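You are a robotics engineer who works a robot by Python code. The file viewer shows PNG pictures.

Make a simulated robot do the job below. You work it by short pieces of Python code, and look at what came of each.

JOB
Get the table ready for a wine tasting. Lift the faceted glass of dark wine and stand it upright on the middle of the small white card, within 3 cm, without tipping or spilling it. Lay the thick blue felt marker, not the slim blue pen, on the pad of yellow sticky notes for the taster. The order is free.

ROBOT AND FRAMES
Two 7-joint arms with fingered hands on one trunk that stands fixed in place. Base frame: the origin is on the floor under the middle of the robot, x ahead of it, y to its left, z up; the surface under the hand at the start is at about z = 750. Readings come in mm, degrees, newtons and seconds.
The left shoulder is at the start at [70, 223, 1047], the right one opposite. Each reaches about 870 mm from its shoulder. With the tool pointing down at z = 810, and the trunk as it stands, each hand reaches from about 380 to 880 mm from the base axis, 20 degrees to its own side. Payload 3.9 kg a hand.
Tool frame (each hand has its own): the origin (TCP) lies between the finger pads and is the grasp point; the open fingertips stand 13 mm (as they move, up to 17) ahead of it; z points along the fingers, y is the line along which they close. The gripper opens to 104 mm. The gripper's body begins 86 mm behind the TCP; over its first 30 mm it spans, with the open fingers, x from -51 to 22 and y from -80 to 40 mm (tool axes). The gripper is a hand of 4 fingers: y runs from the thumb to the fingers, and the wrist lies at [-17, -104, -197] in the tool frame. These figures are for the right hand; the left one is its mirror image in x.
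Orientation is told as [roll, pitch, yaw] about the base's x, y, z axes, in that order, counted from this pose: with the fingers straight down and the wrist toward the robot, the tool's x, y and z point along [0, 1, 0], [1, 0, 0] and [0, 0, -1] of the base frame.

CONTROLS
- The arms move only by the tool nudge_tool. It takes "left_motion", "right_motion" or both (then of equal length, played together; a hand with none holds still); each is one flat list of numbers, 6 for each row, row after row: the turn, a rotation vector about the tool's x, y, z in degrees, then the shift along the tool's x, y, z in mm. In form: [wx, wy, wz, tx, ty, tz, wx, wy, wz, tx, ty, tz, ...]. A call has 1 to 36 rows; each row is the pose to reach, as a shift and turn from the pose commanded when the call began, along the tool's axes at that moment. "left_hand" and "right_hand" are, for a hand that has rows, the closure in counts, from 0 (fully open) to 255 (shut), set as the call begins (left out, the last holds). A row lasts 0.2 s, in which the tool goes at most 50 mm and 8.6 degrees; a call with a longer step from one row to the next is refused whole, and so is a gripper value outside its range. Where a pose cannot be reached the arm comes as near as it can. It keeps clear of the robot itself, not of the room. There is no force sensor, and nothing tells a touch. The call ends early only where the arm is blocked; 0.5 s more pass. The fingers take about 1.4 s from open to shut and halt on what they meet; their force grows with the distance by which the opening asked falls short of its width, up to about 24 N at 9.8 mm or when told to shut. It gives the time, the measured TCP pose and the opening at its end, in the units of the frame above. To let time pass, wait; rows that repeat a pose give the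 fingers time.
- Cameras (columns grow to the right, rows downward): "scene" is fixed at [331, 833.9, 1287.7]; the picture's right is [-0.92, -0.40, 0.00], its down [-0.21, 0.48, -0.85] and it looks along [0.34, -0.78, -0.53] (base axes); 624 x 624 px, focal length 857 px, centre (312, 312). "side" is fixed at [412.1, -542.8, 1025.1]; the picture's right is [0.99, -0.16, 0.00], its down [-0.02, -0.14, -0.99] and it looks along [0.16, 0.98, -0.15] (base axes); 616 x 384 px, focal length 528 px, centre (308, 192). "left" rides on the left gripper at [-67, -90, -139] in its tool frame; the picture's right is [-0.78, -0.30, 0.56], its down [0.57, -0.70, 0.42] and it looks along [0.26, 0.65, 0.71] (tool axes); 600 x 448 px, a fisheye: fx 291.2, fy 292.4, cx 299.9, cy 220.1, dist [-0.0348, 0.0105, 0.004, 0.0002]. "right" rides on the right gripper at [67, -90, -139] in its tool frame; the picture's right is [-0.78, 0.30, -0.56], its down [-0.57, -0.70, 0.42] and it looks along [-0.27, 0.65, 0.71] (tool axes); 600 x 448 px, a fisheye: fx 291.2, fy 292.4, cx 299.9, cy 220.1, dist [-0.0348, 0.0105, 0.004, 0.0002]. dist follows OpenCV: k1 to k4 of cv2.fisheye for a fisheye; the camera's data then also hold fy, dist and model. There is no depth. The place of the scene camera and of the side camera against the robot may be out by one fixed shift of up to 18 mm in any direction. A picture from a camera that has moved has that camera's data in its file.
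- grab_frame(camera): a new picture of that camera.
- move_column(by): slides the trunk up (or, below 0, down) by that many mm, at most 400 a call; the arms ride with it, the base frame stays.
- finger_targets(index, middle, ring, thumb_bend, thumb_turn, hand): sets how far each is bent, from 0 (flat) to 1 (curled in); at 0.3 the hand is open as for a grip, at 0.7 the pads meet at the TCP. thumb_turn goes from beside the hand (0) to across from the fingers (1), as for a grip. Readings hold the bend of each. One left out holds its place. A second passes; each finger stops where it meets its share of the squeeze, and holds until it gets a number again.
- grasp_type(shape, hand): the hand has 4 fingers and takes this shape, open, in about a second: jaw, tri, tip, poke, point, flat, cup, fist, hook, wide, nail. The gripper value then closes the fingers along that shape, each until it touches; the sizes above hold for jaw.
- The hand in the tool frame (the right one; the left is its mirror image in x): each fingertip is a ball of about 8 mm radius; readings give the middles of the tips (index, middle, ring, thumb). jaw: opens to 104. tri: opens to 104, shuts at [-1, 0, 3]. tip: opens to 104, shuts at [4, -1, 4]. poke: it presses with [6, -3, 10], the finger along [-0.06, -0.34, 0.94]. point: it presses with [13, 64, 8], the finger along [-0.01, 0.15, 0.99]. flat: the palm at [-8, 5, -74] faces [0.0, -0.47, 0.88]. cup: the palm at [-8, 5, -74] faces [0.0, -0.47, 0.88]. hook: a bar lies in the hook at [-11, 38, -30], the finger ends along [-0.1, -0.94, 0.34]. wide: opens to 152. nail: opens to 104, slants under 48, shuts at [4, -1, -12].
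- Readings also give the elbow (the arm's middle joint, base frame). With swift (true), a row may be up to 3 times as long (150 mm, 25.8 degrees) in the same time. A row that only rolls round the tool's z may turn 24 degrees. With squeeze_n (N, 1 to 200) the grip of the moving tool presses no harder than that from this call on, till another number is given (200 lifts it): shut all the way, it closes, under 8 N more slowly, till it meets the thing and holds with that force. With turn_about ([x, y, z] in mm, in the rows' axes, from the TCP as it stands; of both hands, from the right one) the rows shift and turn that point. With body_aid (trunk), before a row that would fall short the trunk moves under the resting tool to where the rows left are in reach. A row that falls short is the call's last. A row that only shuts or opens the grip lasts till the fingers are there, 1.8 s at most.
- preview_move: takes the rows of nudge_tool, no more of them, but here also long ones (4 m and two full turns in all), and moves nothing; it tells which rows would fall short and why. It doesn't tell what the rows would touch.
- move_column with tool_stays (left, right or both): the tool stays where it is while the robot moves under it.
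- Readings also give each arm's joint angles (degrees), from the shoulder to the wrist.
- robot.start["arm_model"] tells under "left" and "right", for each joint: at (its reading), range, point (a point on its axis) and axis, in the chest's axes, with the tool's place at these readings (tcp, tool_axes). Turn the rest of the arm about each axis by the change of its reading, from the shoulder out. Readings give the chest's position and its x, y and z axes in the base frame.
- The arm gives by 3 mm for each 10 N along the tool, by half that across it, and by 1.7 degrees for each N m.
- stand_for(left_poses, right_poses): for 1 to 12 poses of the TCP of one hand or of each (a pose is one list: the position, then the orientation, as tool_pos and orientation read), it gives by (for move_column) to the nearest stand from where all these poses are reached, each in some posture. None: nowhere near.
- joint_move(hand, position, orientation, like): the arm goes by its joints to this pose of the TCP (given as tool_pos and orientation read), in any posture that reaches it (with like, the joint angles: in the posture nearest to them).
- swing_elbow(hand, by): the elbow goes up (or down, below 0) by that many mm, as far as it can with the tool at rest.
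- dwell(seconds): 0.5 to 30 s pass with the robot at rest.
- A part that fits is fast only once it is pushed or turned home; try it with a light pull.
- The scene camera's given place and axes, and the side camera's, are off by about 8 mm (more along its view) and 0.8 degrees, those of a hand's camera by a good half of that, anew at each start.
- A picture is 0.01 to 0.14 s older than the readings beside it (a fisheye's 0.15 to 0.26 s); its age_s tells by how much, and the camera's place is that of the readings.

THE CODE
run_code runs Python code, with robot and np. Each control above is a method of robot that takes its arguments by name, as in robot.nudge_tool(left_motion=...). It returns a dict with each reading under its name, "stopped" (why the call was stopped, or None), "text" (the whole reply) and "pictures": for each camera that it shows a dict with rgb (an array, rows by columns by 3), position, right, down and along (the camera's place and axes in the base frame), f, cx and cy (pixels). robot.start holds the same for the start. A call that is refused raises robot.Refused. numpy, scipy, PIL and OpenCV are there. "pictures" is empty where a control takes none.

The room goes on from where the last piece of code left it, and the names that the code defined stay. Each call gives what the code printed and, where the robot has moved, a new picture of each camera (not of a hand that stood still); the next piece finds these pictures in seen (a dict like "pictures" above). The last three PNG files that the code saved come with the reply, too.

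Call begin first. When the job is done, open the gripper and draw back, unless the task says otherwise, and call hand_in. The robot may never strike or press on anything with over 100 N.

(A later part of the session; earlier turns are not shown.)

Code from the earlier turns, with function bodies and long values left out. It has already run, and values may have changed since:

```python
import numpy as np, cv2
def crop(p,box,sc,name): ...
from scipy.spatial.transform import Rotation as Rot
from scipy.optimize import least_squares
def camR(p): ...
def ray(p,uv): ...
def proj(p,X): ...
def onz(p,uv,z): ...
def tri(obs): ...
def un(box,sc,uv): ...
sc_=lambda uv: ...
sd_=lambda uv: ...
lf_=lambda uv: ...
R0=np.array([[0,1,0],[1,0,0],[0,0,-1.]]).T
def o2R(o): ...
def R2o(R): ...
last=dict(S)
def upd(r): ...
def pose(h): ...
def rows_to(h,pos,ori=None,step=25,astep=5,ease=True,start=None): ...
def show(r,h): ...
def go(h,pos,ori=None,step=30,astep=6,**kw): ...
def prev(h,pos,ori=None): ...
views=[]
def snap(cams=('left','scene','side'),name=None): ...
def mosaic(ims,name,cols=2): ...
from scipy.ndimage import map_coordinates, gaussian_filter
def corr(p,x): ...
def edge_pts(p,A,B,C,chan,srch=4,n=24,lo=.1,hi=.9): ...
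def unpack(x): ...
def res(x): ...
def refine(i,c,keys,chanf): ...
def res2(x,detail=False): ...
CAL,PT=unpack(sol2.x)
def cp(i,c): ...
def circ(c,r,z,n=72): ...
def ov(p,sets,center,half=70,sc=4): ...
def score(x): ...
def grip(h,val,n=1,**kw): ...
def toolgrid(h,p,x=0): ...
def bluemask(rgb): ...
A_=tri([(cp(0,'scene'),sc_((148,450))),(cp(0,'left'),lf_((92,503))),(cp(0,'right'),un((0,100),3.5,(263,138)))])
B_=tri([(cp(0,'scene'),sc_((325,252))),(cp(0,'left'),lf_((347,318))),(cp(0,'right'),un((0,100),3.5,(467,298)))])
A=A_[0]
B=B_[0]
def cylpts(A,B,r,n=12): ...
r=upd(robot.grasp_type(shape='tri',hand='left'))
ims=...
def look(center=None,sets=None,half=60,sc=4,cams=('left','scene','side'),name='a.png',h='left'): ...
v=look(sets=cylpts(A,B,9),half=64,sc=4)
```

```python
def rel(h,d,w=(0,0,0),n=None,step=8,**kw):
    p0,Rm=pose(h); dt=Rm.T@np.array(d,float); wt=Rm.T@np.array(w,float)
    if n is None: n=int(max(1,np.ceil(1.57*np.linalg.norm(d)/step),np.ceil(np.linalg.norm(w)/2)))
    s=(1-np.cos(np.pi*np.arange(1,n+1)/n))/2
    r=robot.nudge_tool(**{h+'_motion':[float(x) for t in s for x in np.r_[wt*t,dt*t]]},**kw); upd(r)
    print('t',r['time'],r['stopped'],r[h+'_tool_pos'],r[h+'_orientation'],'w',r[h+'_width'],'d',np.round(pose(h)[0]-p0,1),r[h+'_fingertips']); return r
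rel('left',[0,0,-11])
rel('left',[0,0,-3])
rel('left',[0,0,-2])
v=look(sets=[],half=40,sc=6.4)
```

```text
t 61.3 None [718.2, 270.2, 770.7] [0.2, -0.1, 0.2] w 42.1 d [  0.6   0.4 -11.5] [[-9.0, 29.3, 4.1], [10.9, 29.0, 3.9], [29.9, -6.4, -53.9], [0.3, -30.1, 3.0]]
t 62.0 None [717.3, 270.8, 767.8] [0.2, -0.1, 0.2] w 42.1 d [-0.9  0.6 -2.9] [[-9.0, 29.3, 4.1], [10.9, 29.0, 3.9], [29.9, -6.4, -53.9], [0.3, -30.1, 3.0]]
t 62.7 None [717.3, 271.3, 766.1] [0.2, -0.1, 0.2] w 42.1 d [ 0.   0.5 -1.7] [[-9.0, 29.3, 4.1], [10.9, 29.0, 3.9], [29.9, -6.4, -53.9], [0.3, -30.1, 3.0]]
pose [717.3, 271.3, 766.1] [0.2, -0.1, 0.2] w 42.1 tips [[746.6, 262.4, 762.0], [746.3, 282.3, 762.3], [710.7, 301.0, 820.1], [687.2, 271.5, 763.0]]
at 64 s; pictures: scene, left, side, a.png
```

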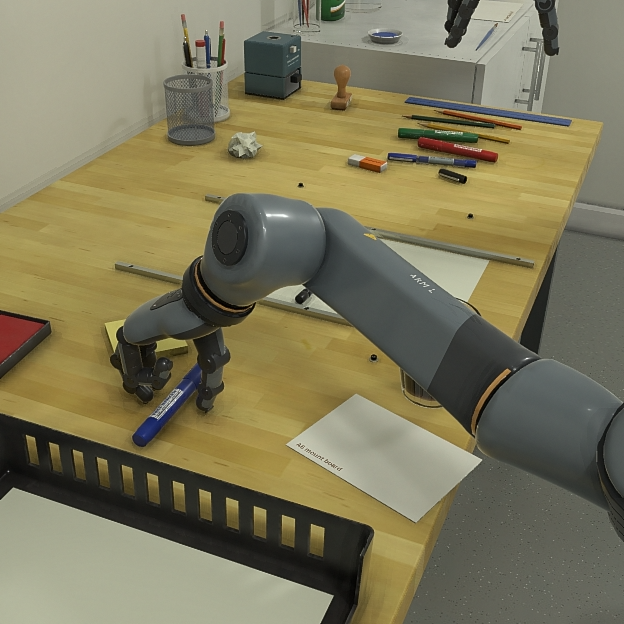

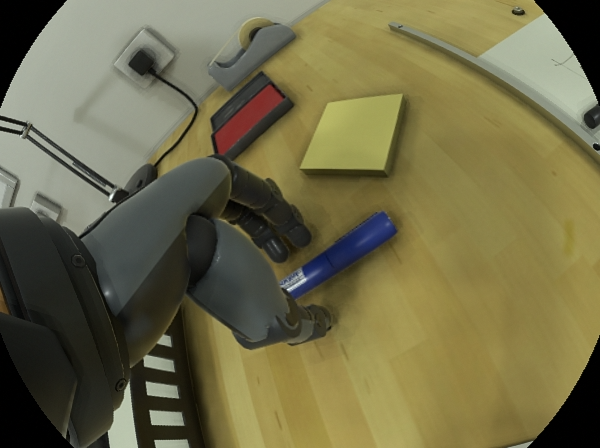

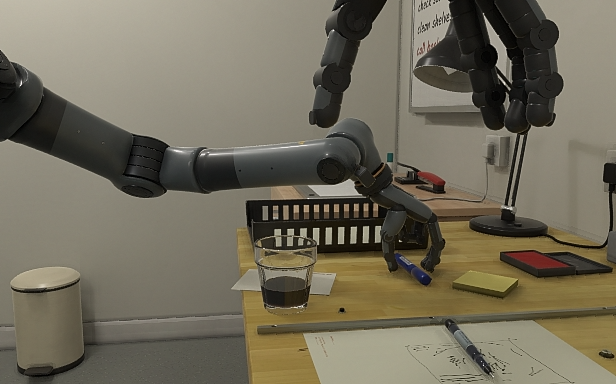

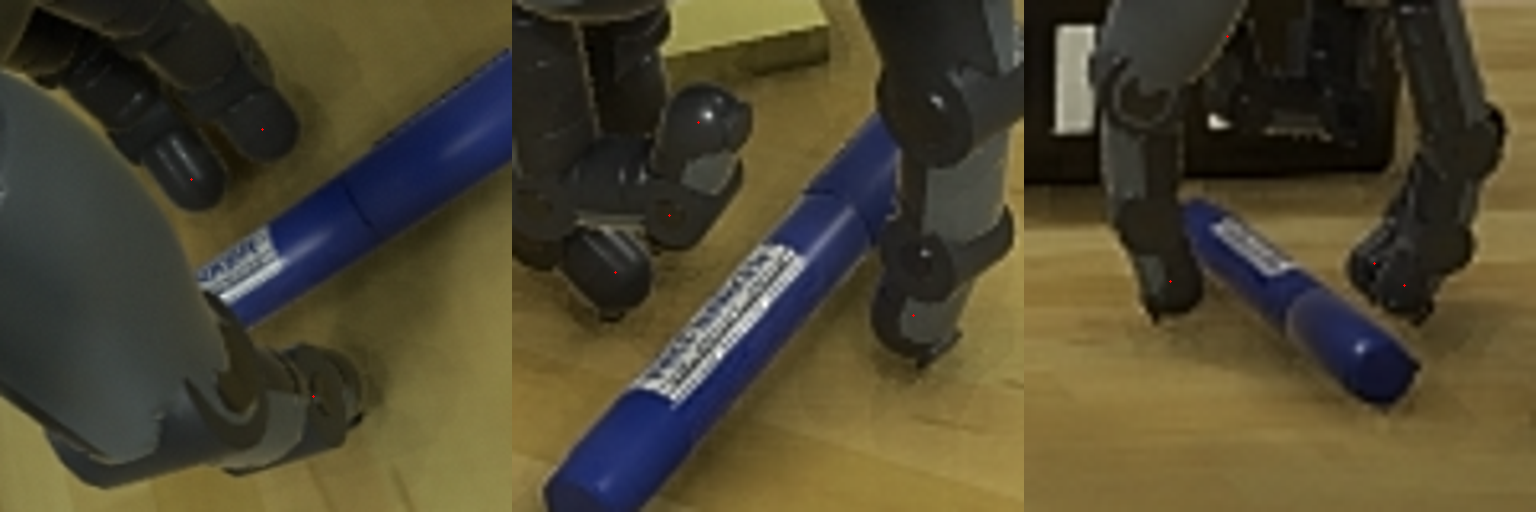

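```python
r=rel('left',[0,0,-1.5]); print(r['left_bend'])
r=upd(robot.dwell(seconds=0.5)); print(r['left_tool_pos'],r['left_orientation'])
```

```text
t 66.4 None [717.1, 271.0, 764.3] [0.2, -0.1, 0.2] w 42.1 d [-0.2 -0.3 -1.8] [[-9.0, 29.3, 4.1], [10.9, 29.0, 3.9], [29.9, -6.4, -53.9], [0.3, -30.1, 3.0]]
[0.54, 0.53, 0.95, 0.53, 1.0]
[717.1, 271.0, 764.2] [0.2, -0.1, 0.2]
at 67 s; pictures: scene, side
```

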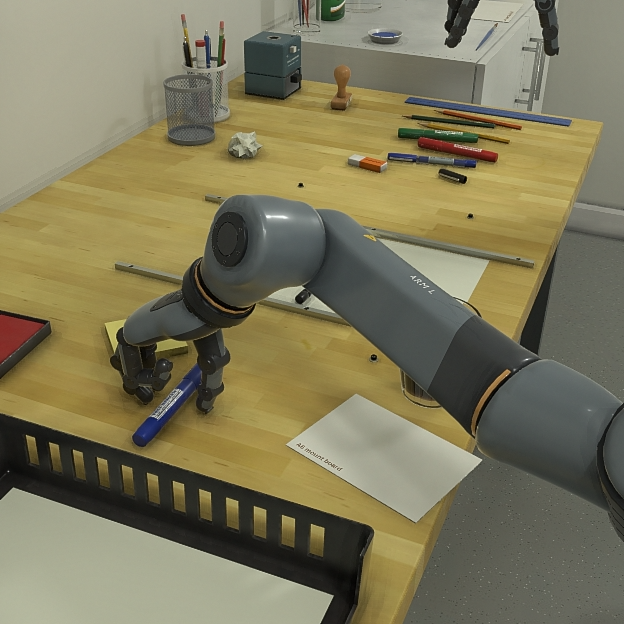

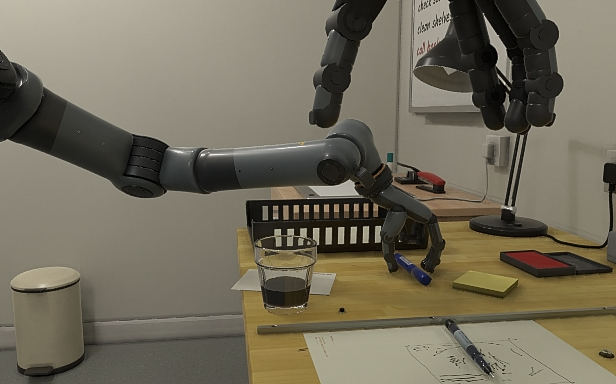

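```python
r=rel('left',[0,0,-1.5]); print(r['left_bend'])
v=look(sets=[],half=40,sc=6.4)
```

```text
t 69.7 None [716.9, 269.9, 763.1] [0.2, -0.2, 0.2] w 42.2 d [-0.2 -1.1 -1.1] [[-9.0, 29.3, 4.1], [10.9, 29.0, 3.9], [29.9, -6.4, -53.9], [0.3, -30.1, 3.0]]
[0.54, 0.53, 0.95, 0.53, 1.0]
pose [716.8, 270.0, 763.0] [0.2, -0.2, 0.2] w 42.2 tips [[746.1, 261.1, 759.0], [745.8, 281.0, 759.2], [710.1, 299.7, 817.0], [686.7, 270.2, 759.9]]
at 71 s; pictures: scene, side, a.png
```

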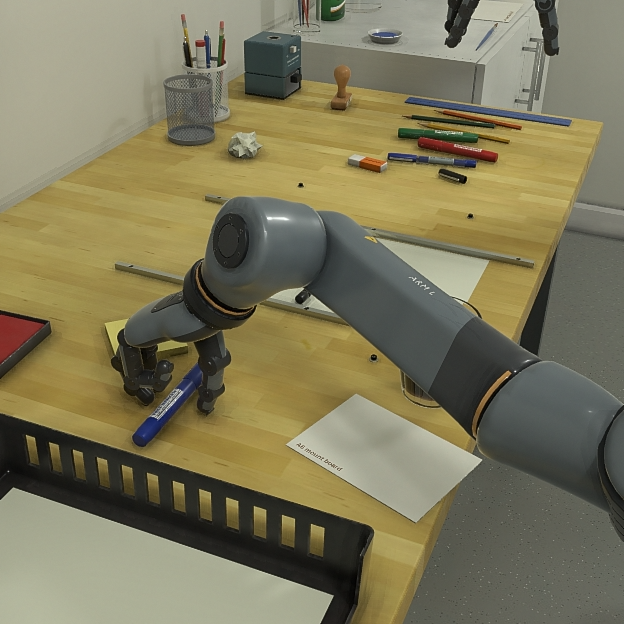

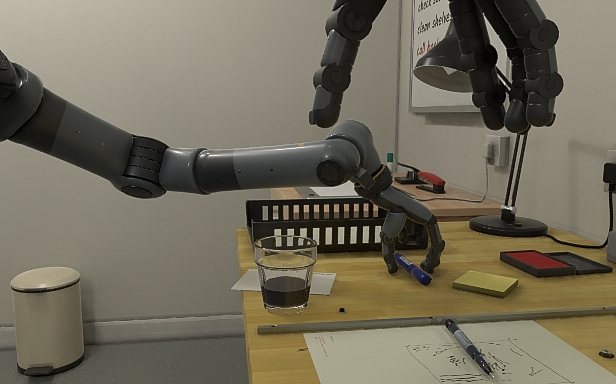

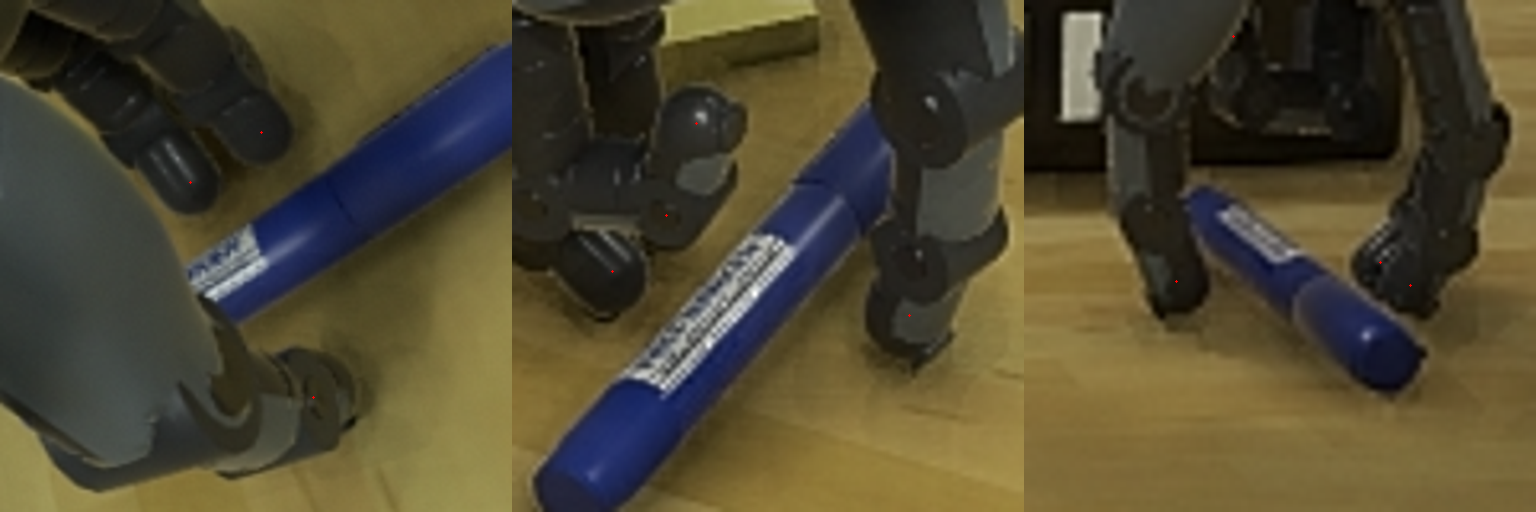

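```python
rel('left',[0.6,0.5,0.8])
grip('left',190,3,squeeze_n=7)
grip('left',255,1,squeeze_n=7)
v=look(sets=cylpts(A,B,9),half=64,sc=4); print(last['left_bend'],last['left_fingertips'])
```

```text
t 73.6 None [718.1, 270.8, 763.9] [0.2, -0.2, 0.2] w 42.2 d [1.3 0.8 0.9] [[-9.0, 29.3, 4.1], [10.9, 29.0, 3.9], [29.9, -6.4, -53.9], [0.3, -30.1, 3.0]]
t 75.0 val 190 w 27.3 bend [0.6, 0.6, 0.95, 0.59, 1.0] tips [[-8.9, 21.1, 3.6], [10.7, 21.4, 4.0], [29.9, -6.4, -53.9], [0.1, -21.5, 2.8]] None
t 76.2 val 255 w 13.3 bend [0.65, 0.66, 0.96, 0.64, 1.0] tips [[-7.7, 14.5, 3.5], [11.2, 14.5, 4.2], [30.3, -7.8, -55.9], [0.1, -15.3, 2.4]] None
pose [718.2, 268.9, 763.3] [0.2, -0.1, 0.2] w 12.0 tips [[732.7, 261.3, 759.8], [731.5, 280.3, 759.8], [711.3, 298.7, 824.2], [702.9, 269.0, 760.9]]
[0.65, 0.66, 1.0, 0.64, 1.0] [[-7.7, 14.5, 3.5], [11.3, 13.3, 3.6], [30.0, -6.7, -60.8], [0.1, -15.3, 2.4]]
at 77 s; pictures: scene, left, side, a.png
```

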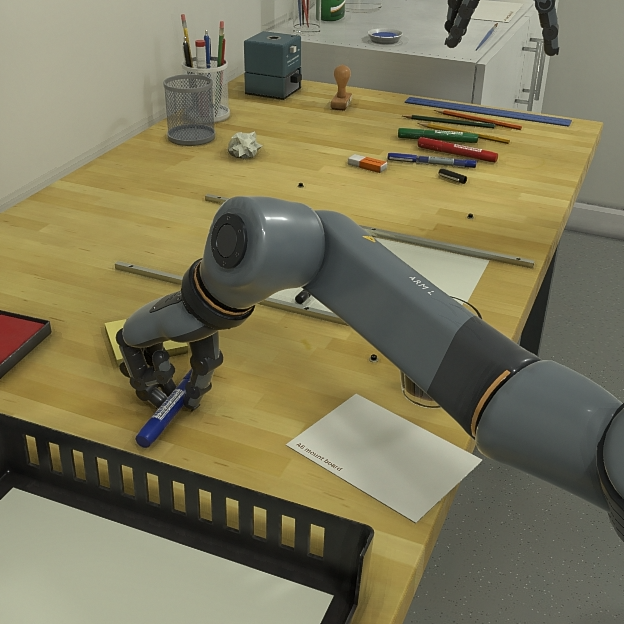

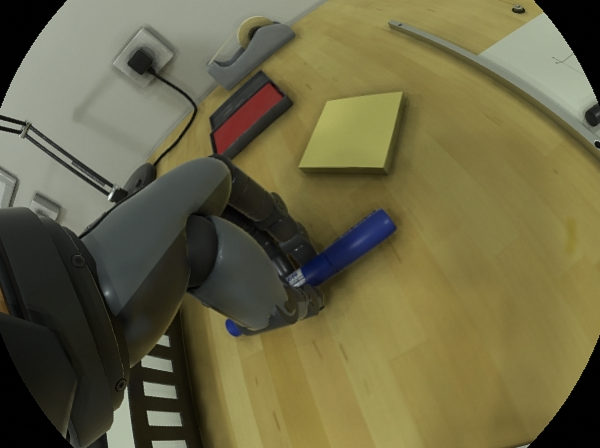

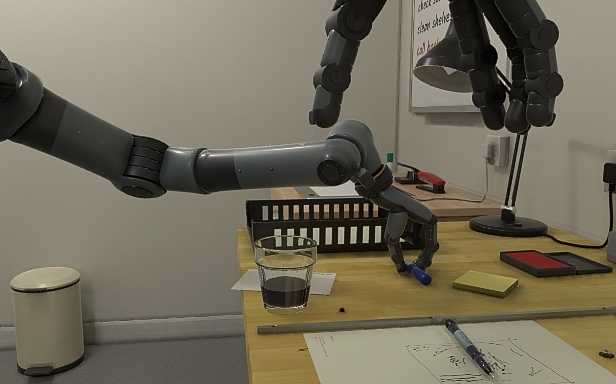

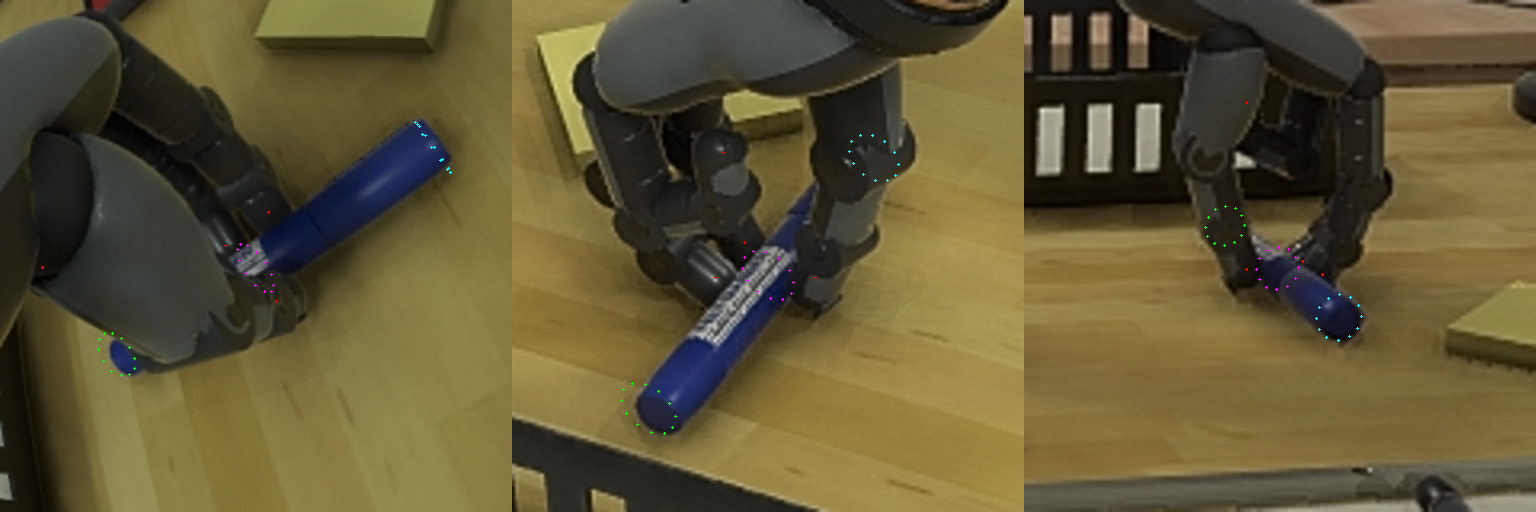

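```python
pg,Rg=pose('left')
At=Rg.T@(A-pg); Bt=Rg.T@(B-pg)
rel('left',[0,0,45],step=8)
p0,Rm=pose('left')
v=look(sets=cylpts(p0+Rm@At,p0+Rm@Bt,9),half=64,sc=4); print(last['left_bend'],last['left_fingertips'])
```

```text
t 81.5 None [718.4, 270.9, 807.9] [0.2, -0.2, 0.2] w 12.0 d [ 0.2  2.  44.6] [[-7.7, 14.5, 3.5], [11.3, 13.3, 3.6], [29.7, -4.2, -64.3], [0.1, -15.3, 2.4]]
pose [718.4, 271.0, 807.6] [0.2, -0.1, 0.2] w 12.0 tips [[732.9, 263.4, 804.1], [731.7, 282.4, 804.1], [714.0, 300.5, 872.0], [703.1, 271.1, 805.2]]
[0.65, 0.66, 1.0, 0.64, 1.0] [[-7.7, 14.5, 3.5], [11.3, 13.3, 3.6], [29.7, -4.2, -64.3], [0.1, -15.3, 2.4]]
at 83 s; pictures: scene, left, side, a.png
```

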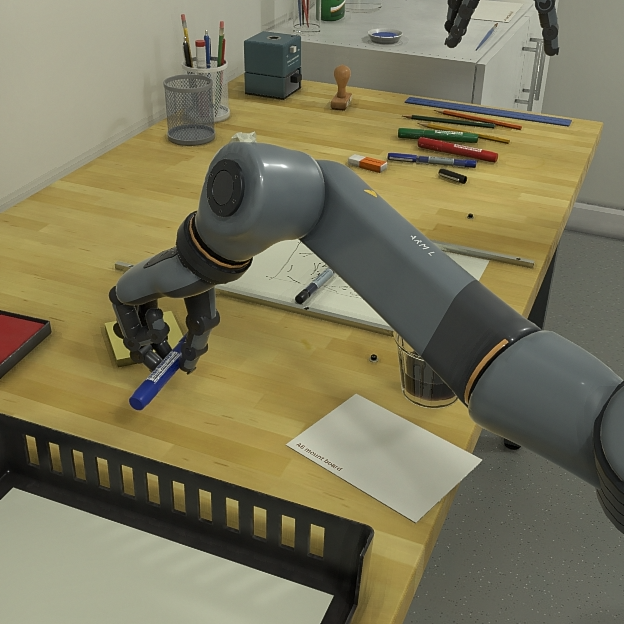

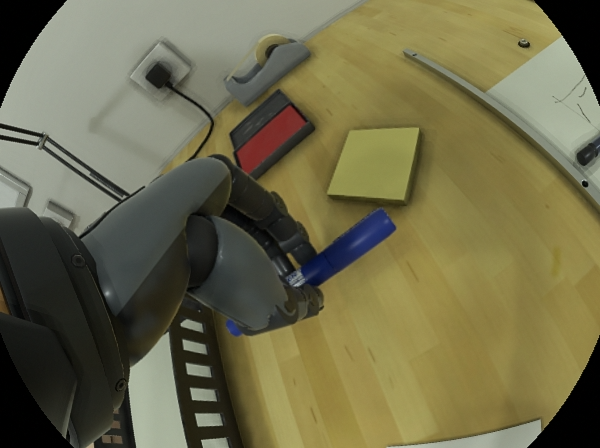

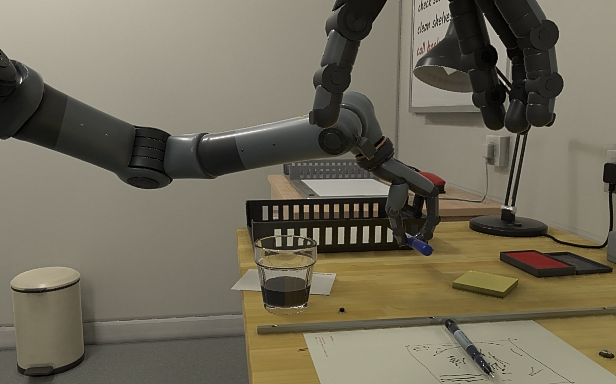

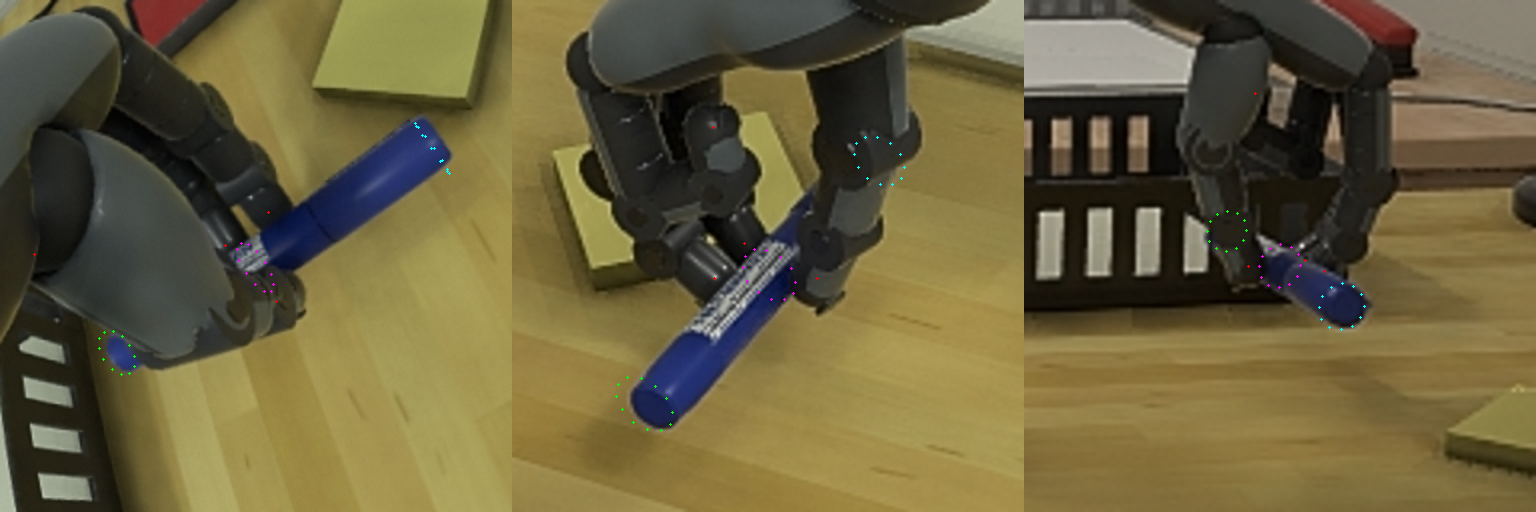

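```python
go('left',[808.5,186.5,812],[0.2,-0.1,-1.5],step=22)
go('left',[808.5,186.5,785],[0.2,-0.1,-1.5],step=8)
p0,Rm=pose('left')
padpts=np.array([PT[k] for k in('p1','p2','p3','p4')]); padc=padpts.mean(0)
v=look(sets=[np.vstack([padpts,padc])]+cylpts(p0+Rm@At,p0+Rm@Bt,9),half=64,sc=4); print(last['left_bend'],last['left_fingertips'])
```

```text
t 87.1 stop None left [809.1, 185.6, 812.7] [0.3, 0.2, -1.3] w 0.0 J [66.5, 27.1, -42.8, 48.5, 42.6, -61.6, 28.0] elb [362.3, 277.8, 980.2]
t 88.8 stop None left [807.4, 187.2, 784.9] [-0.3, -0.2, -1.8] w 0.0 J [64.6, 26.1, -43.1, 47.1, 42.2, -58.3, 27.4] elb [356.5, 274.2, 966.6]
pose [807.4, 187.2, 785.1] [-0.3, -0.2, -1.8] w 0.0 tips [[813.0, 180.0, 782.4], [810.8, 198.3, 782.1], [803.5, 217.4, 848.6], [802.9, 187.6, 783.3]]
[0.71, 0.71, 1.0, 0.7, 1.0] [[-7.0, 5.8, 2.8], [11.2, 3.0, 3.0], [29.7, -4.6, -63.7], [0.3, -4.5, 1.8]]
at 90 s; pictures: scene, left, side, a.png
```

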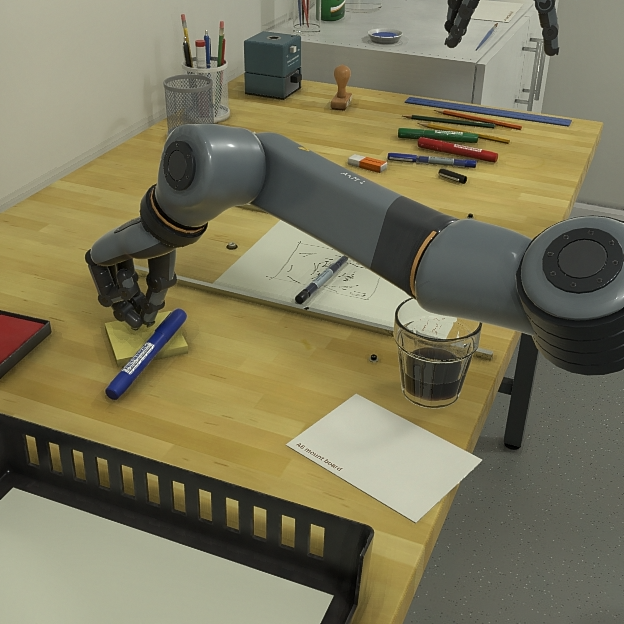

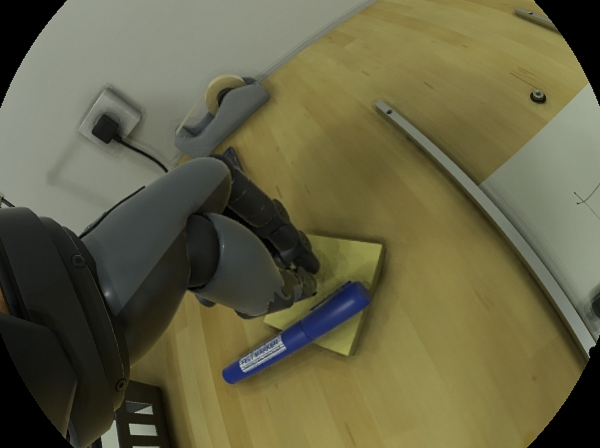

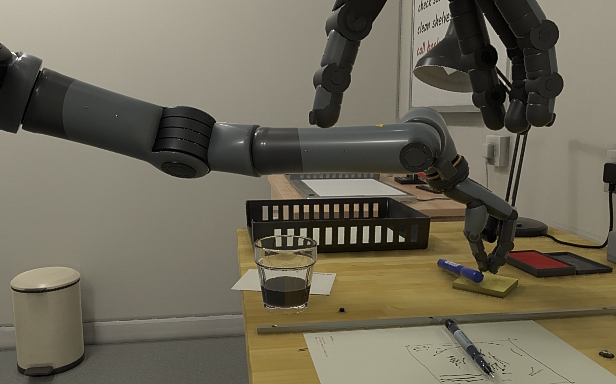

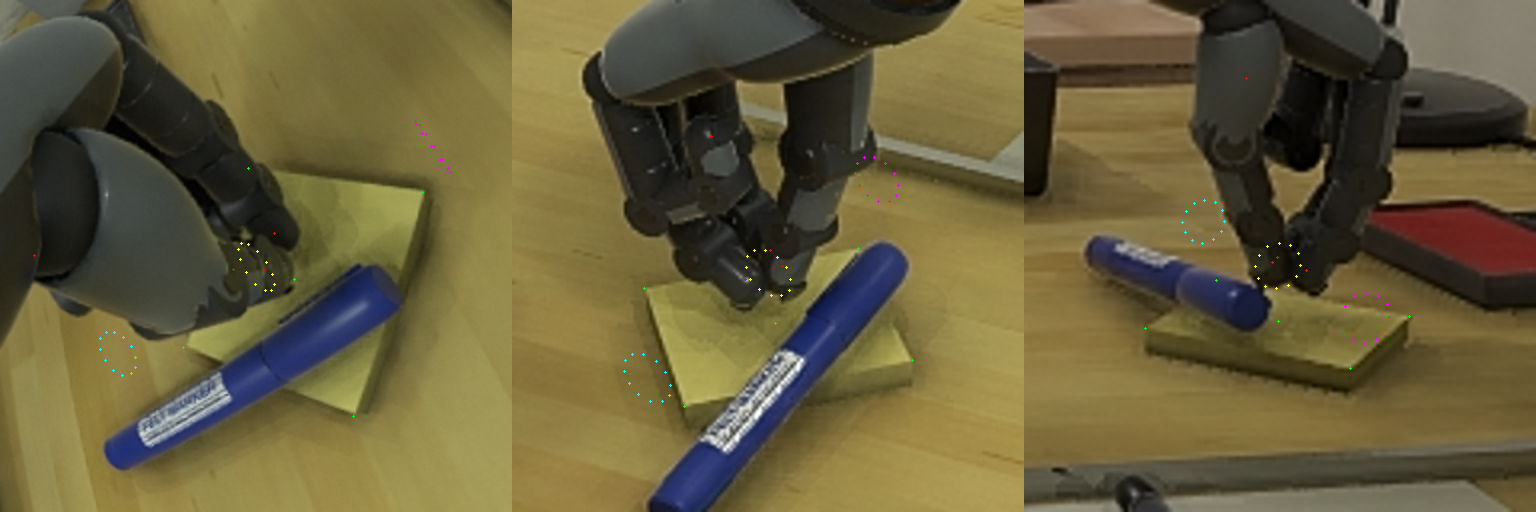

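```python
i_low=len(views)-1
rel('left',[0,0,50],step=15)
grip('left',150,3)
go('left',[760,260,850],[0,0,0],step=20)
v=snap(('left','scene','side','right')); i_m=len(views)-1
c0=np.array([785,215,768.])
mosaic([ov(corr(v[c],CAL[c]),[padpts],c0,half=h_,sc=640/2/h_) for c,h_ in(('left',100),('scene',64),('side',50))]+[ov(cp(i_low,'left'),[padpts],c0,half=100,sc=3.2)],'a.png',2)
for c,h_ in(('left',100),('scene',64),('side',50)):
    u=proj(corr(v[c],CAL[c]),c0)[0]; print(c,int(u[0]-h_),int(u[1]-h_),640/2/h_)
u=proj(cp(i_low,'left'),c0)[0]; print(int(u[0]-100),int(u[1]-100))
```

```text
t 93.6 None [807.7, 186.4, 835.0] [-0.3, -0.2, -1.8] w 0.0 d [ 0.3 -0.8 49.9] [[-7.0, 5.8, 2.8], [11.2, 3.0, 3.0], [29.7, -4.6, -63.7], [0.3, -4.5, 1.8]]
t 95.2 val 150 w 40.2 bend [0.54, 0.53, 0.95, 0.54, 1.0] tips [[-8.2, 28.8, 3.4], [11.6, 28.6, 3.9], [30.1, -7.1, -53.9], [0.5, -29.7, 3.0]] None
t 97.4 stop None left [759.8, 261.1, 850.3] [0.3, -0.2, 0.3] w 40.2 J [56.1, 42.1, -35.9, 72.4, 44.3, -70.8, 30.0] elb [323.6, 360.3, 963.2]
left 284 151 3.2
scene 84 280 5.0
side 413 220 6.4
190 231
at 99 s; pictures: scene, left, side, a.png
```

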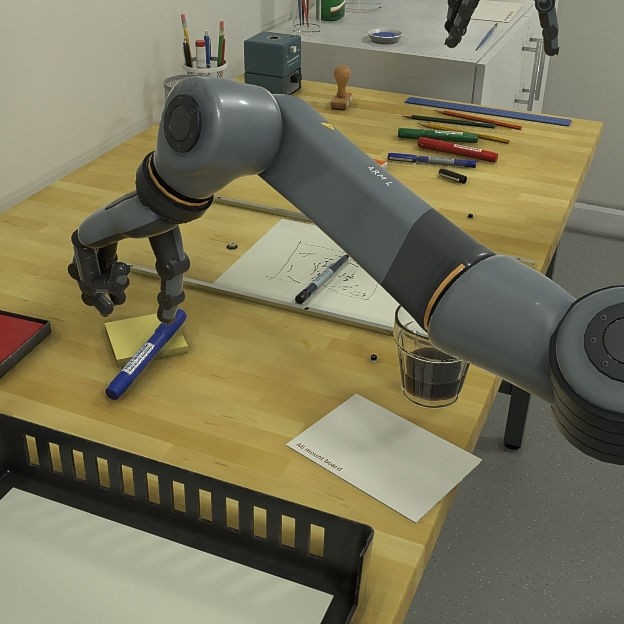

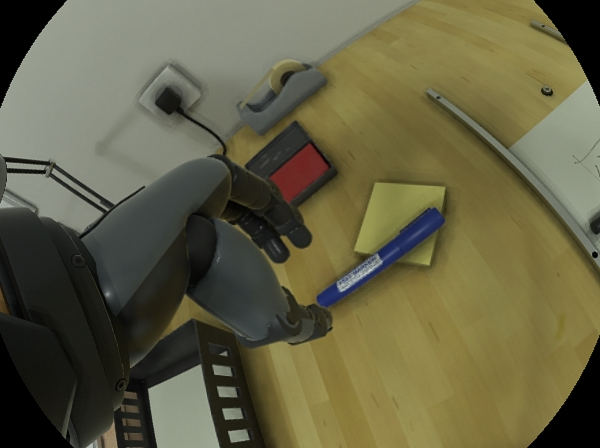

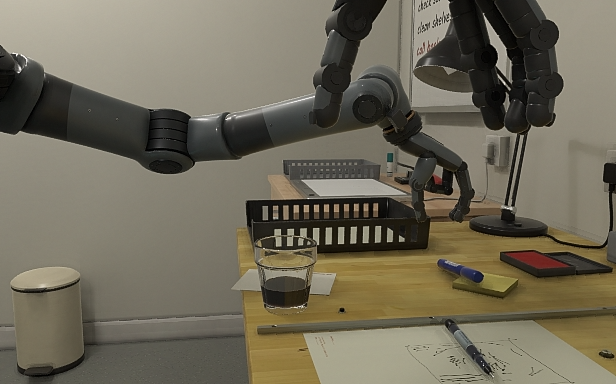

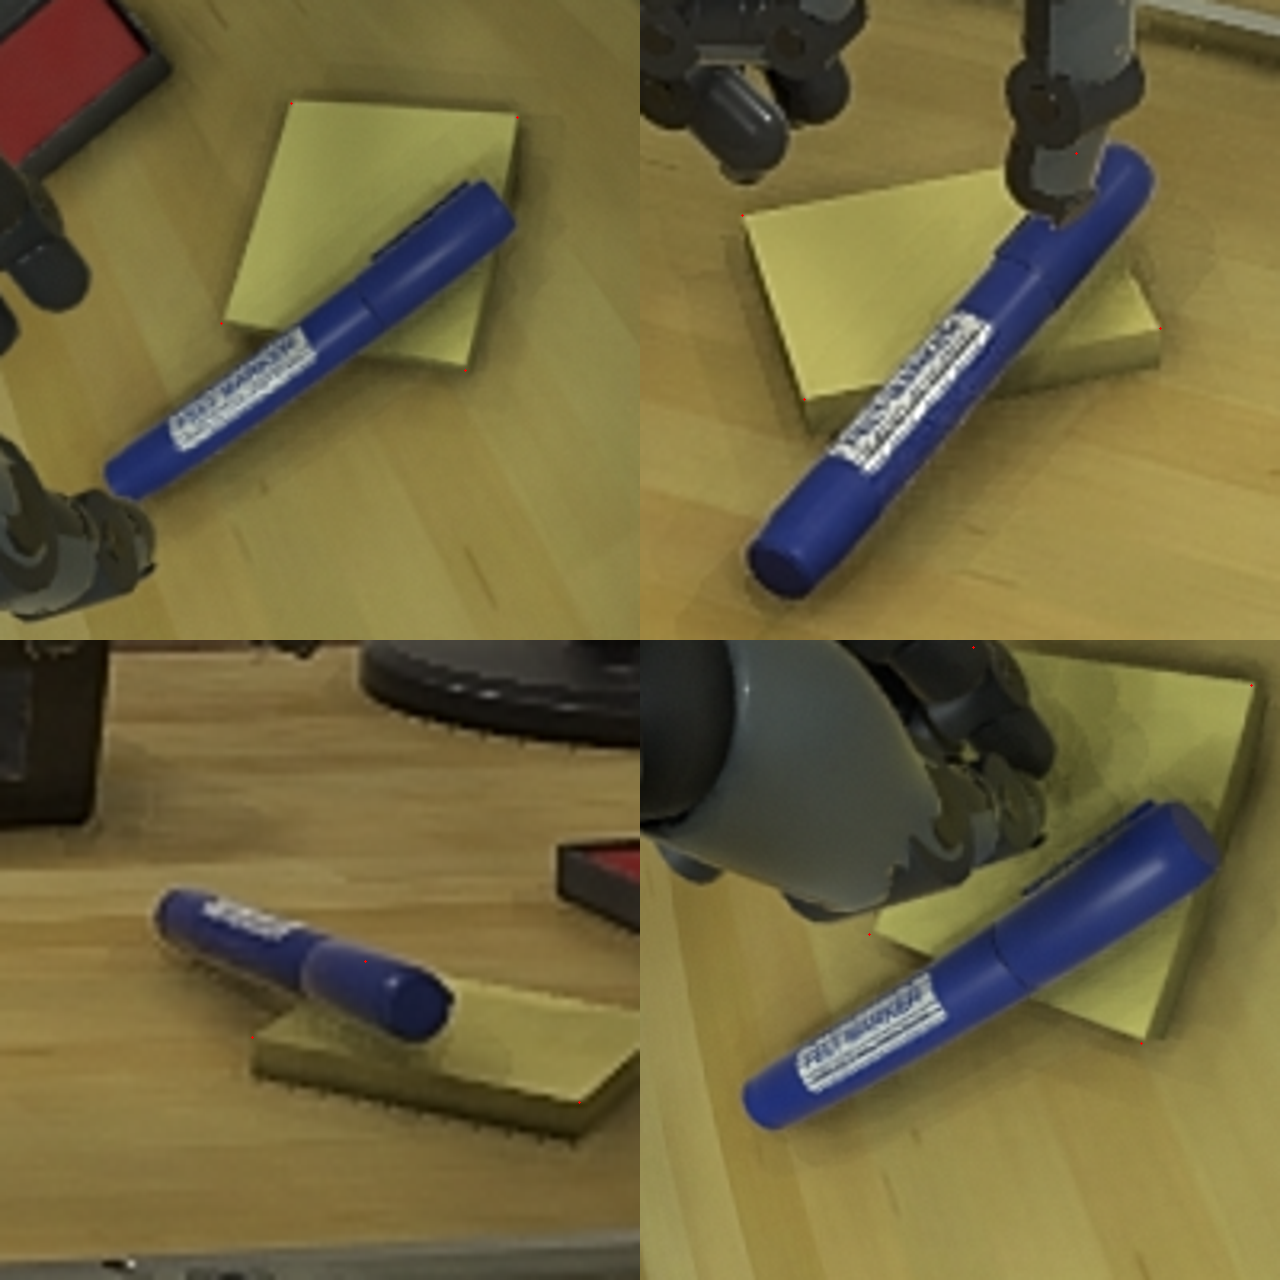

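```python
def marker_edges(p,A,B,ts,rad=8.5,srch=5):
    ch=gaussian_filter(bluemask(p['rgb']),.5); out=[]
    o=np.array(p['position']); d=(B-A)/np.linalg.norm(B-A)
    for t in ts:
        X=A+d*t; e=np.cross(d,X-o); e/=np.linalg.norm(e)
        for sg in(-1,1):
            s=np.arange(rad-srch,rad+srch,.05); q=proj(p,X+sg*s[:,None]*e)
            vv=map_coordinates(ch,[q[:,1],q[:,0]],order=1)
            if vv[:30].mean()<15 or vv[-20:].mean()>-30: continue
            th=(vv[:30].mean()+vv[-20:].mean())/2
            j=np.argmax(vv<th); out.append((t,q[j]))
    return out
def fit_marker(ps,A,B,fixr=None):
    ts=list(np.arange(4,16,2.))+list(np.arange(76,86,2.))+list(np.arange(92,128,3.))
    for it in range(2):
        obs=[]
        for p in ps:
            for t,q in marker_edges(p,A,B,ts): obs.append((t,)+ray(p,q))
        T=np.array([o[0] for o in obs]); O=np.array([o[1] for o in obs]); D=np.array([o[2] for o in obs])
        d=(B-A)/np.linalg.norm(B-A); e=np.cross(d,[0,0,1]); e/=np.linalg.norm(e); f=np.cross(e,d)
        def mk(x): return A+x[0]*e+x[1]*f,B+x[2]*e+x[3]*f
        def rs(x):
            a,b=mk(x); n=np.cross(D,b-a); n/=np.linalg.norm(n,axis=1)[:,None]
            return np.abs(((a-O)*n).sum(1))-np.where(T>89,x[5],x[4])
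        s=least_squares(rs,[0,0,0,0,8,9],loss='cauchy',f_scale=.5); A,B=mk(s.x)
    print('fit',A,B,'r',s.x[4:],'n',len(T),'med',np.median(np.abs(s.fun)))
    return A,B
print('original:'); fit_marker([cp(*k) for k in [(6,'left'),(5,'left'),(7,'left'),(2,'left'),(4,'left'),(10,'left'),(0,'right'),(0,'scene'),(0,'side')]],A,B)
A2=tri([(cp(i_m,'scene'),un((84,280),5,(780-640,568))),(cp(i_m,'left'),un((284,151),3.2,(118,482))),(cp(i_m,'side'),un((413,220),6.4,(175,910-640)))])
B2=tri([(cp(i_low,'left'),un((190,231),3.2,(1192-640,835-640))),(cp(i_m,'left'),un((284,151),3.2,(498,202))),(cp(i_m,'side'),un((413,220),6.4,(420,1008-640)))])
print(A2,B2)
A2,B2=fit_marker([cp(i_m,'left'),cp(i_low,'left'),cp(i_m,'scene'),cp(i_m,'side'),cp(i_low,'scene')],A2[0],B2[0])
print(np.linalg.norm(A2-B2),(A2+B2)/2)
for i in range(9,len(views)): print(i,views[i]['state']['left_tool_pos'],views[i]['state']['left_width'])
```

```text
original:
fit [717.09 339.3  759.02] [719.86 205.29 758.14] r [8.15 8.69] n 387 med 0.23442485172132344
(array([779.69, 291.93, 759.54]), [[-0.0, -0.4], [0.0, 1.7], [0.9, 0.0]]) (array([780.27, 157.93, 775.22]), [[-0.8, -0.0], [0.6, 0.5], [0.2, -0.0]])
fit [781.18 291.7  757.5 ] [780.06 158.   775.8 ] r [8.04 8.54] n 206 med 0.241350683894348
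134.9468232917671 [780.62 224.85 766.65]
9 [718.0, 270.2, 868.4] 18.1
10 [718.0, 270.2, 868.4] 42.1
11 [717.6, 269.8, 782.2] 42.1
12 [717.3, 271.3, 766.1] 42.1
13 [716.8, 270.0, 763.0] 42.2
14 [718.2, 268.9, 763.3] 12.0
15 [718.4, 271.0, 807.6] 12.0
16 [807.4, 187.2, 785.1] 0.0
17 [759.9, 261.2, 850.6] 40.2
at 99 s; pictures: none, as the robot has not moved
```

```python
for i in(14,15):
    st=views[i]['state']; p0=np.array(st['left_tool_pos']); Rm=o2R(st['left_orientation'])
    a,b=fit_marker([cp(i,c) for c in('left','scene','side')],p0+Rm@At+[-4,0,-1],p0+Rm@Bt+[1,0,-1])
    print(i,'tool',Rm.T@(a-p0),Rm.T@(b-p0),Rm.T@((a+b)/2-p0),st['left_fingertips'])
# nail shape, seen in free air
grip('left',0,3)
r=upd(robot.grasp_type(shape='nail',hand='left')); print(r['left_fingertips'],r['left_bend'])
ims=[]
for val in(150,185,215):
    grip('left',val,4)
    v=snap(); p0,Rm=pose('left')
    ims+=[ov(corr(v[c],CAL[c]),[np.array([p0+Rm@np.array(t) for t in last['left_fingertips']]),[p0]],p0,half=h_,sc=480/2/h_) for c,h_ in(('left',80),('scene',60),('side',40))]
mosaic(ims,'a.png',3)
```

```text
fit [707.41 338.74 767.7 ] [722.61 205.48 756.2 ] r [7.91 8.41] n 60 med 0.15986808160893418
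14 tool [ 69.9  -10.54  -4.18] [-63.46   4.17   6.88] [ 3.22 -3.18  1.35] [[-7.7, 14.5, 3.5], [11.3, 13.3, 3.6], [30.0, -6.7, -60.8], [0.1, -15.3, 2.4]]
fit [713.68 341.58 804.45] [721.52 207.48 804.06] r [7.7  8.46] n 58 med 0.10453482510390621
15 tool [70.59 -4.48  3.39] [-63.55   2.9    3.32] [ 3.52 -0.79  3.36] [[-7.7, 14.5, 3.5], [11.3, 13.3, 3.6], [29.7, -4.2, -64.3], [0.1, -15.3, 2.4]]
t 106.3 val 0 w 97.1 bend [0.3, 0.3, 0.95, 0.35, 0.98] tips [[-12.2, 59.1, 2.9], [10.2, 59.9, 4.1], [30.1, -7.1, -53.9], [0.4, -60.3, 0.7]] None
[[-12.0, 57.2, 2.3], [10.5, -3.8, -41.4], [30.1, -7.1, -53.9], [0.4, -60.3, 0.7]] [0.32, 0.9, 0.95, 0.35, 0.98]
t 109.4 val 150 w 43.9 bend [0.64, 0.93, 0.95, 0.41, 1.0] tips [[-10.4, 28.3, -12.1], [11.2, -4.2, -46.2], [30.1, -7.1, -53.9], [-0.7, -31.1, -13.7]] None
t 112.3 val 185 w 28.1 bend [0.71, 0.93, 0.95, 0.5, 1.0] tips [[-9.1, 21.1, -12.2], [11.2, -4.2, -46.2], [30.1, -7.1, -53.9], [-1.5, -23.0, -12.5]] None
t 115.4 val 215 w 17.3 bend [0.73, 0.93, 0.95, 0.5, 1.0] tips [[-9.1, 14.0, -12.2], [10.5, -3.7, -44.5], [30.1, -7.1, -53.9], [-0.7, -17.2, -13.7]] None
at 117 s; pictures: scene, left, side, a.png
```

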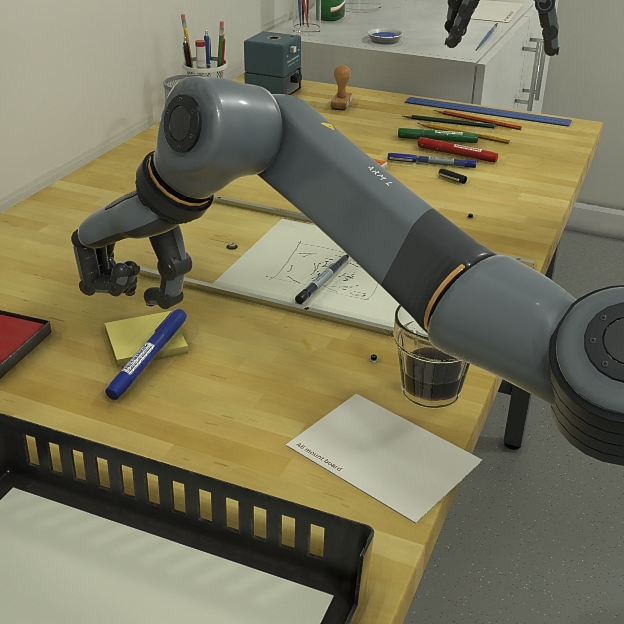

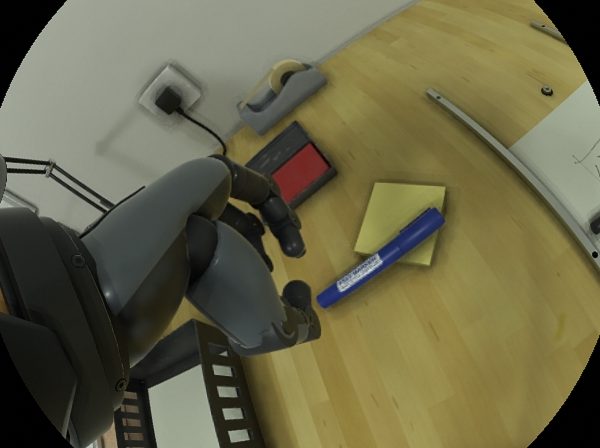

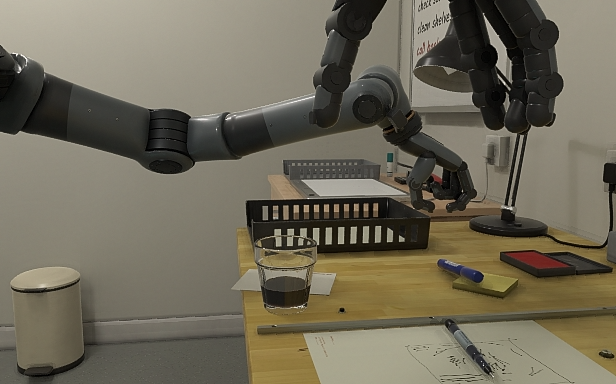

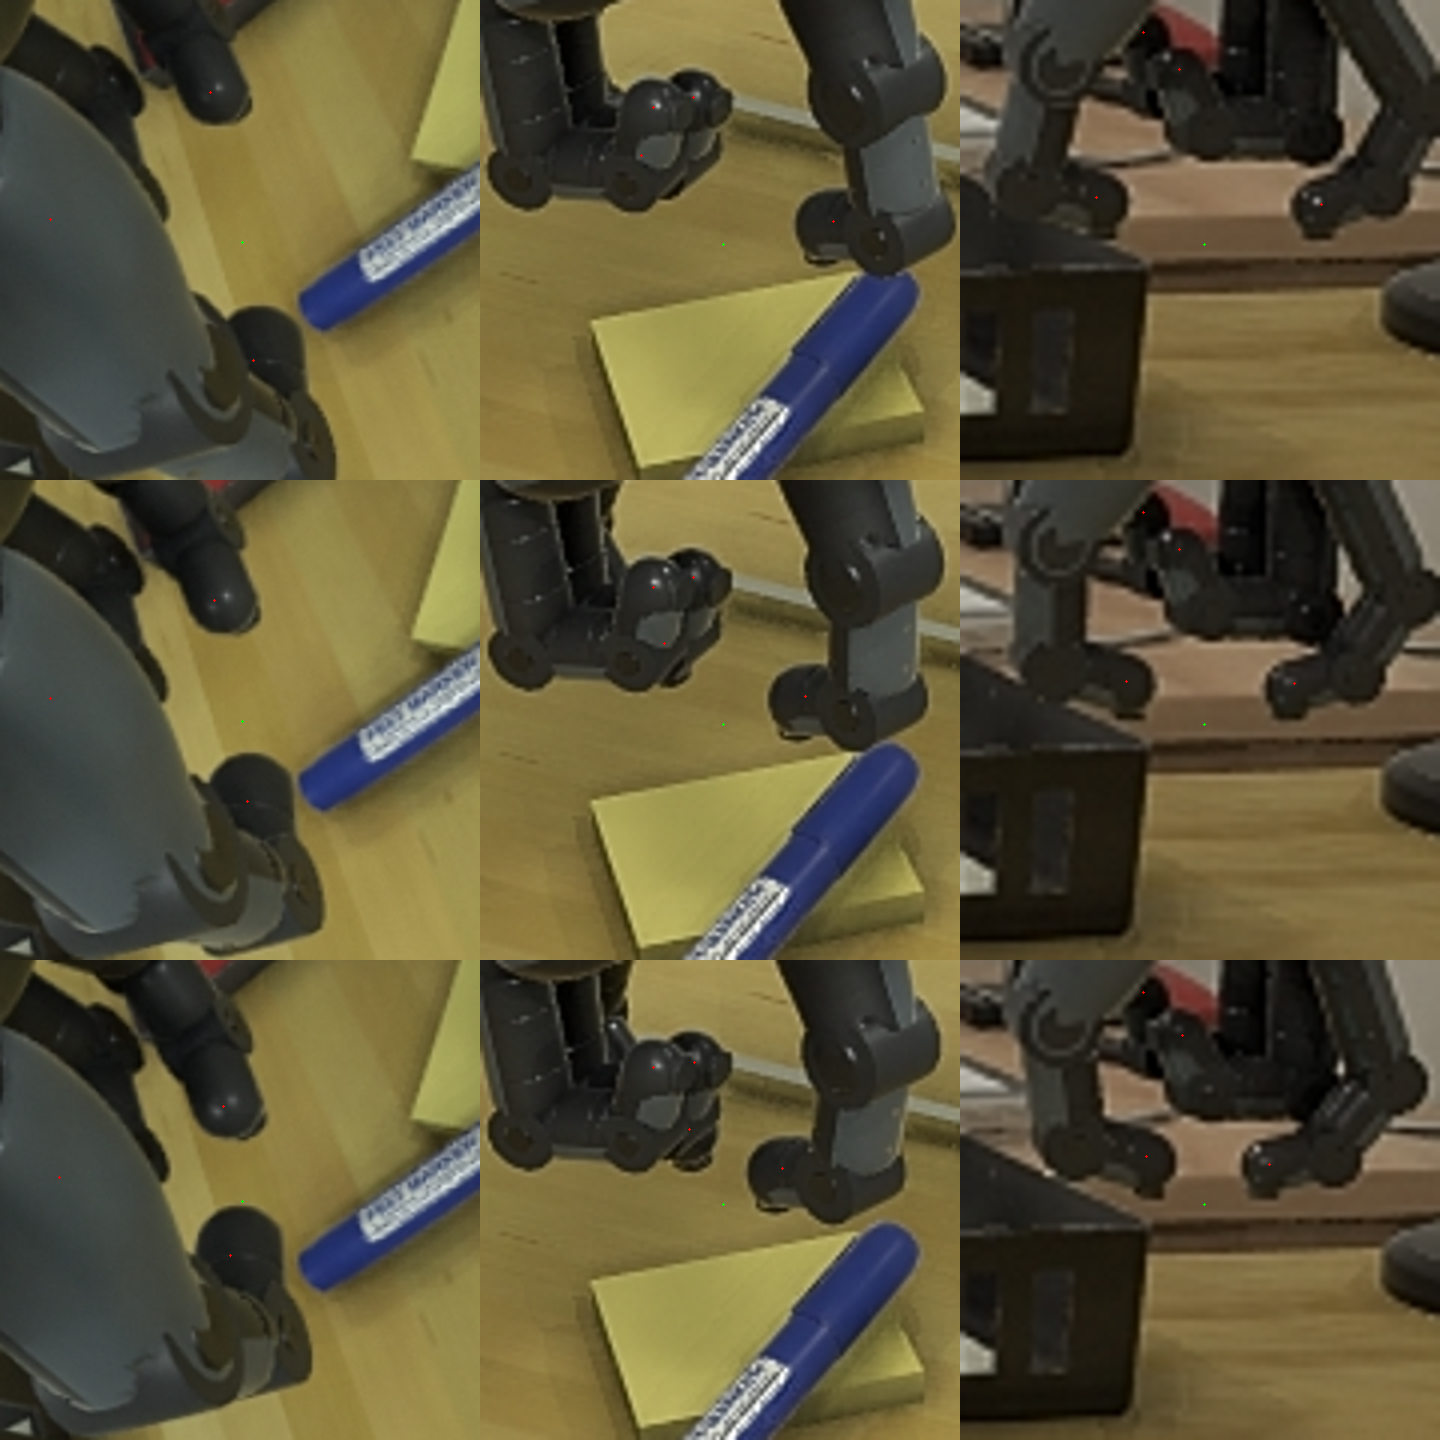

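```python
grip('left',0,3)
upd(robot.grasp_type(shape='tri',hand='left'))
grip('left',165,5)
dax=(A2-B2)/np.linalg.norm(A2-B2)
Xg=B2+dax*((223-B2[1])/dax[1])
Rgr=Rot.from_euler('z',-0.5,degrees=True).as_matrix()@Rot.from_euler('x',np.degrees(np.arcsin(dax[2])),degrees=True).as_matrix()@Rot.from_euler('y',-15,degrees=True).as_matrix()@R0
Pgr=Xg-Rgr@np.array([0,-0.5,1.8])
print(Xg,Pgr,R2o(Rgr),Rgr[:,0],dax)
for t in last['left_fingertips']+[[-7.7,15,3.5],[11.3,15,3.6],[0,-15.5,2.5]]: print(Pgr+Rgr@np.array(t))
prev('left',Pgr,R2o(Rgr))
go('left',Pgr+[0,0,45],Rgr,step=15)
go('left',Pgr+[0,0,16],Rgr,step=8)
v=look(sets=cylpts(A2,B2,8),half=64,sc=4)
```

```text
t 124.3 val 0 w 96.1 bend [0.31, 0.93, 0.95, 0.36, 0.98] tips [[-11.7, 58.0, 2.8], [10.5, -3.7, -44.5], [30.1, -7.1, -53.9], [-0.3, -60.1, 1.4]] None
t 127.6 val 165 w 36.9 bend [0.56, 0.56, 0.95, 0.56, 1.0] tips [[-9.2, 25.7, 2.8], [10.3, 27.0, 3.9], [30.1, -7.1, -53.9], [-0.1, -28.0, 2.9]] None
[780.61 223.   766.9 ] [780.63 223.25 768.75] [ -8.06 -14.86   1.58] [ 0.01  0.99 -0.14] [ 0.01  0.99 -0.14]
[806.1  214.45 773.91]
[807.81 233.66 770.55]
[760.14 260.07 814.43]
[754.32 222.02 758.81]
[795.95 215.56 770.29]
[796.14 234.37 767.62]
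[766.29 222.51 762.39]
[780.63 223.25 768.75] [ -8.06 -14.86   1.58] every row is in reach
left fingertips at the last pose, as now bent (base frame): [[806.0, 214.0, 773.0], [808.0, 234.0, 771.0], [760.0, 260.0, 815.0], [754.0, 222.0, 759.0]]
t 129.5 stop None left [780.4, 223.5, 813.5] [-8.3, -14.7, 1.6] w 36.9 J [45.4, 38.9, -33.9, 77.4, 32.0, -51.2, 39.9] elb [298.0, 361.2, 915.4]
t 131.1 stop None left [780.6, 222.7, 785.2] [-7.7, -14.9, 1.3] w 36.9 J [43.9, 37.4, -34.8, 74.9, 29.8, -48.0, 40.0] elb [293.3, 354.6, 906.1]
pose [780.6, 222.9, 785.2] [-7.7, -14.9, 1.3] w 36.9 tips [[806.0, 214.0, 790.3], [807.8, 233.2, 787.1], [760.2, 259.5, 831.1], [754.3, 221.8, 775.2]]
at 132 s; pictures: scene, left, side, a.png
```

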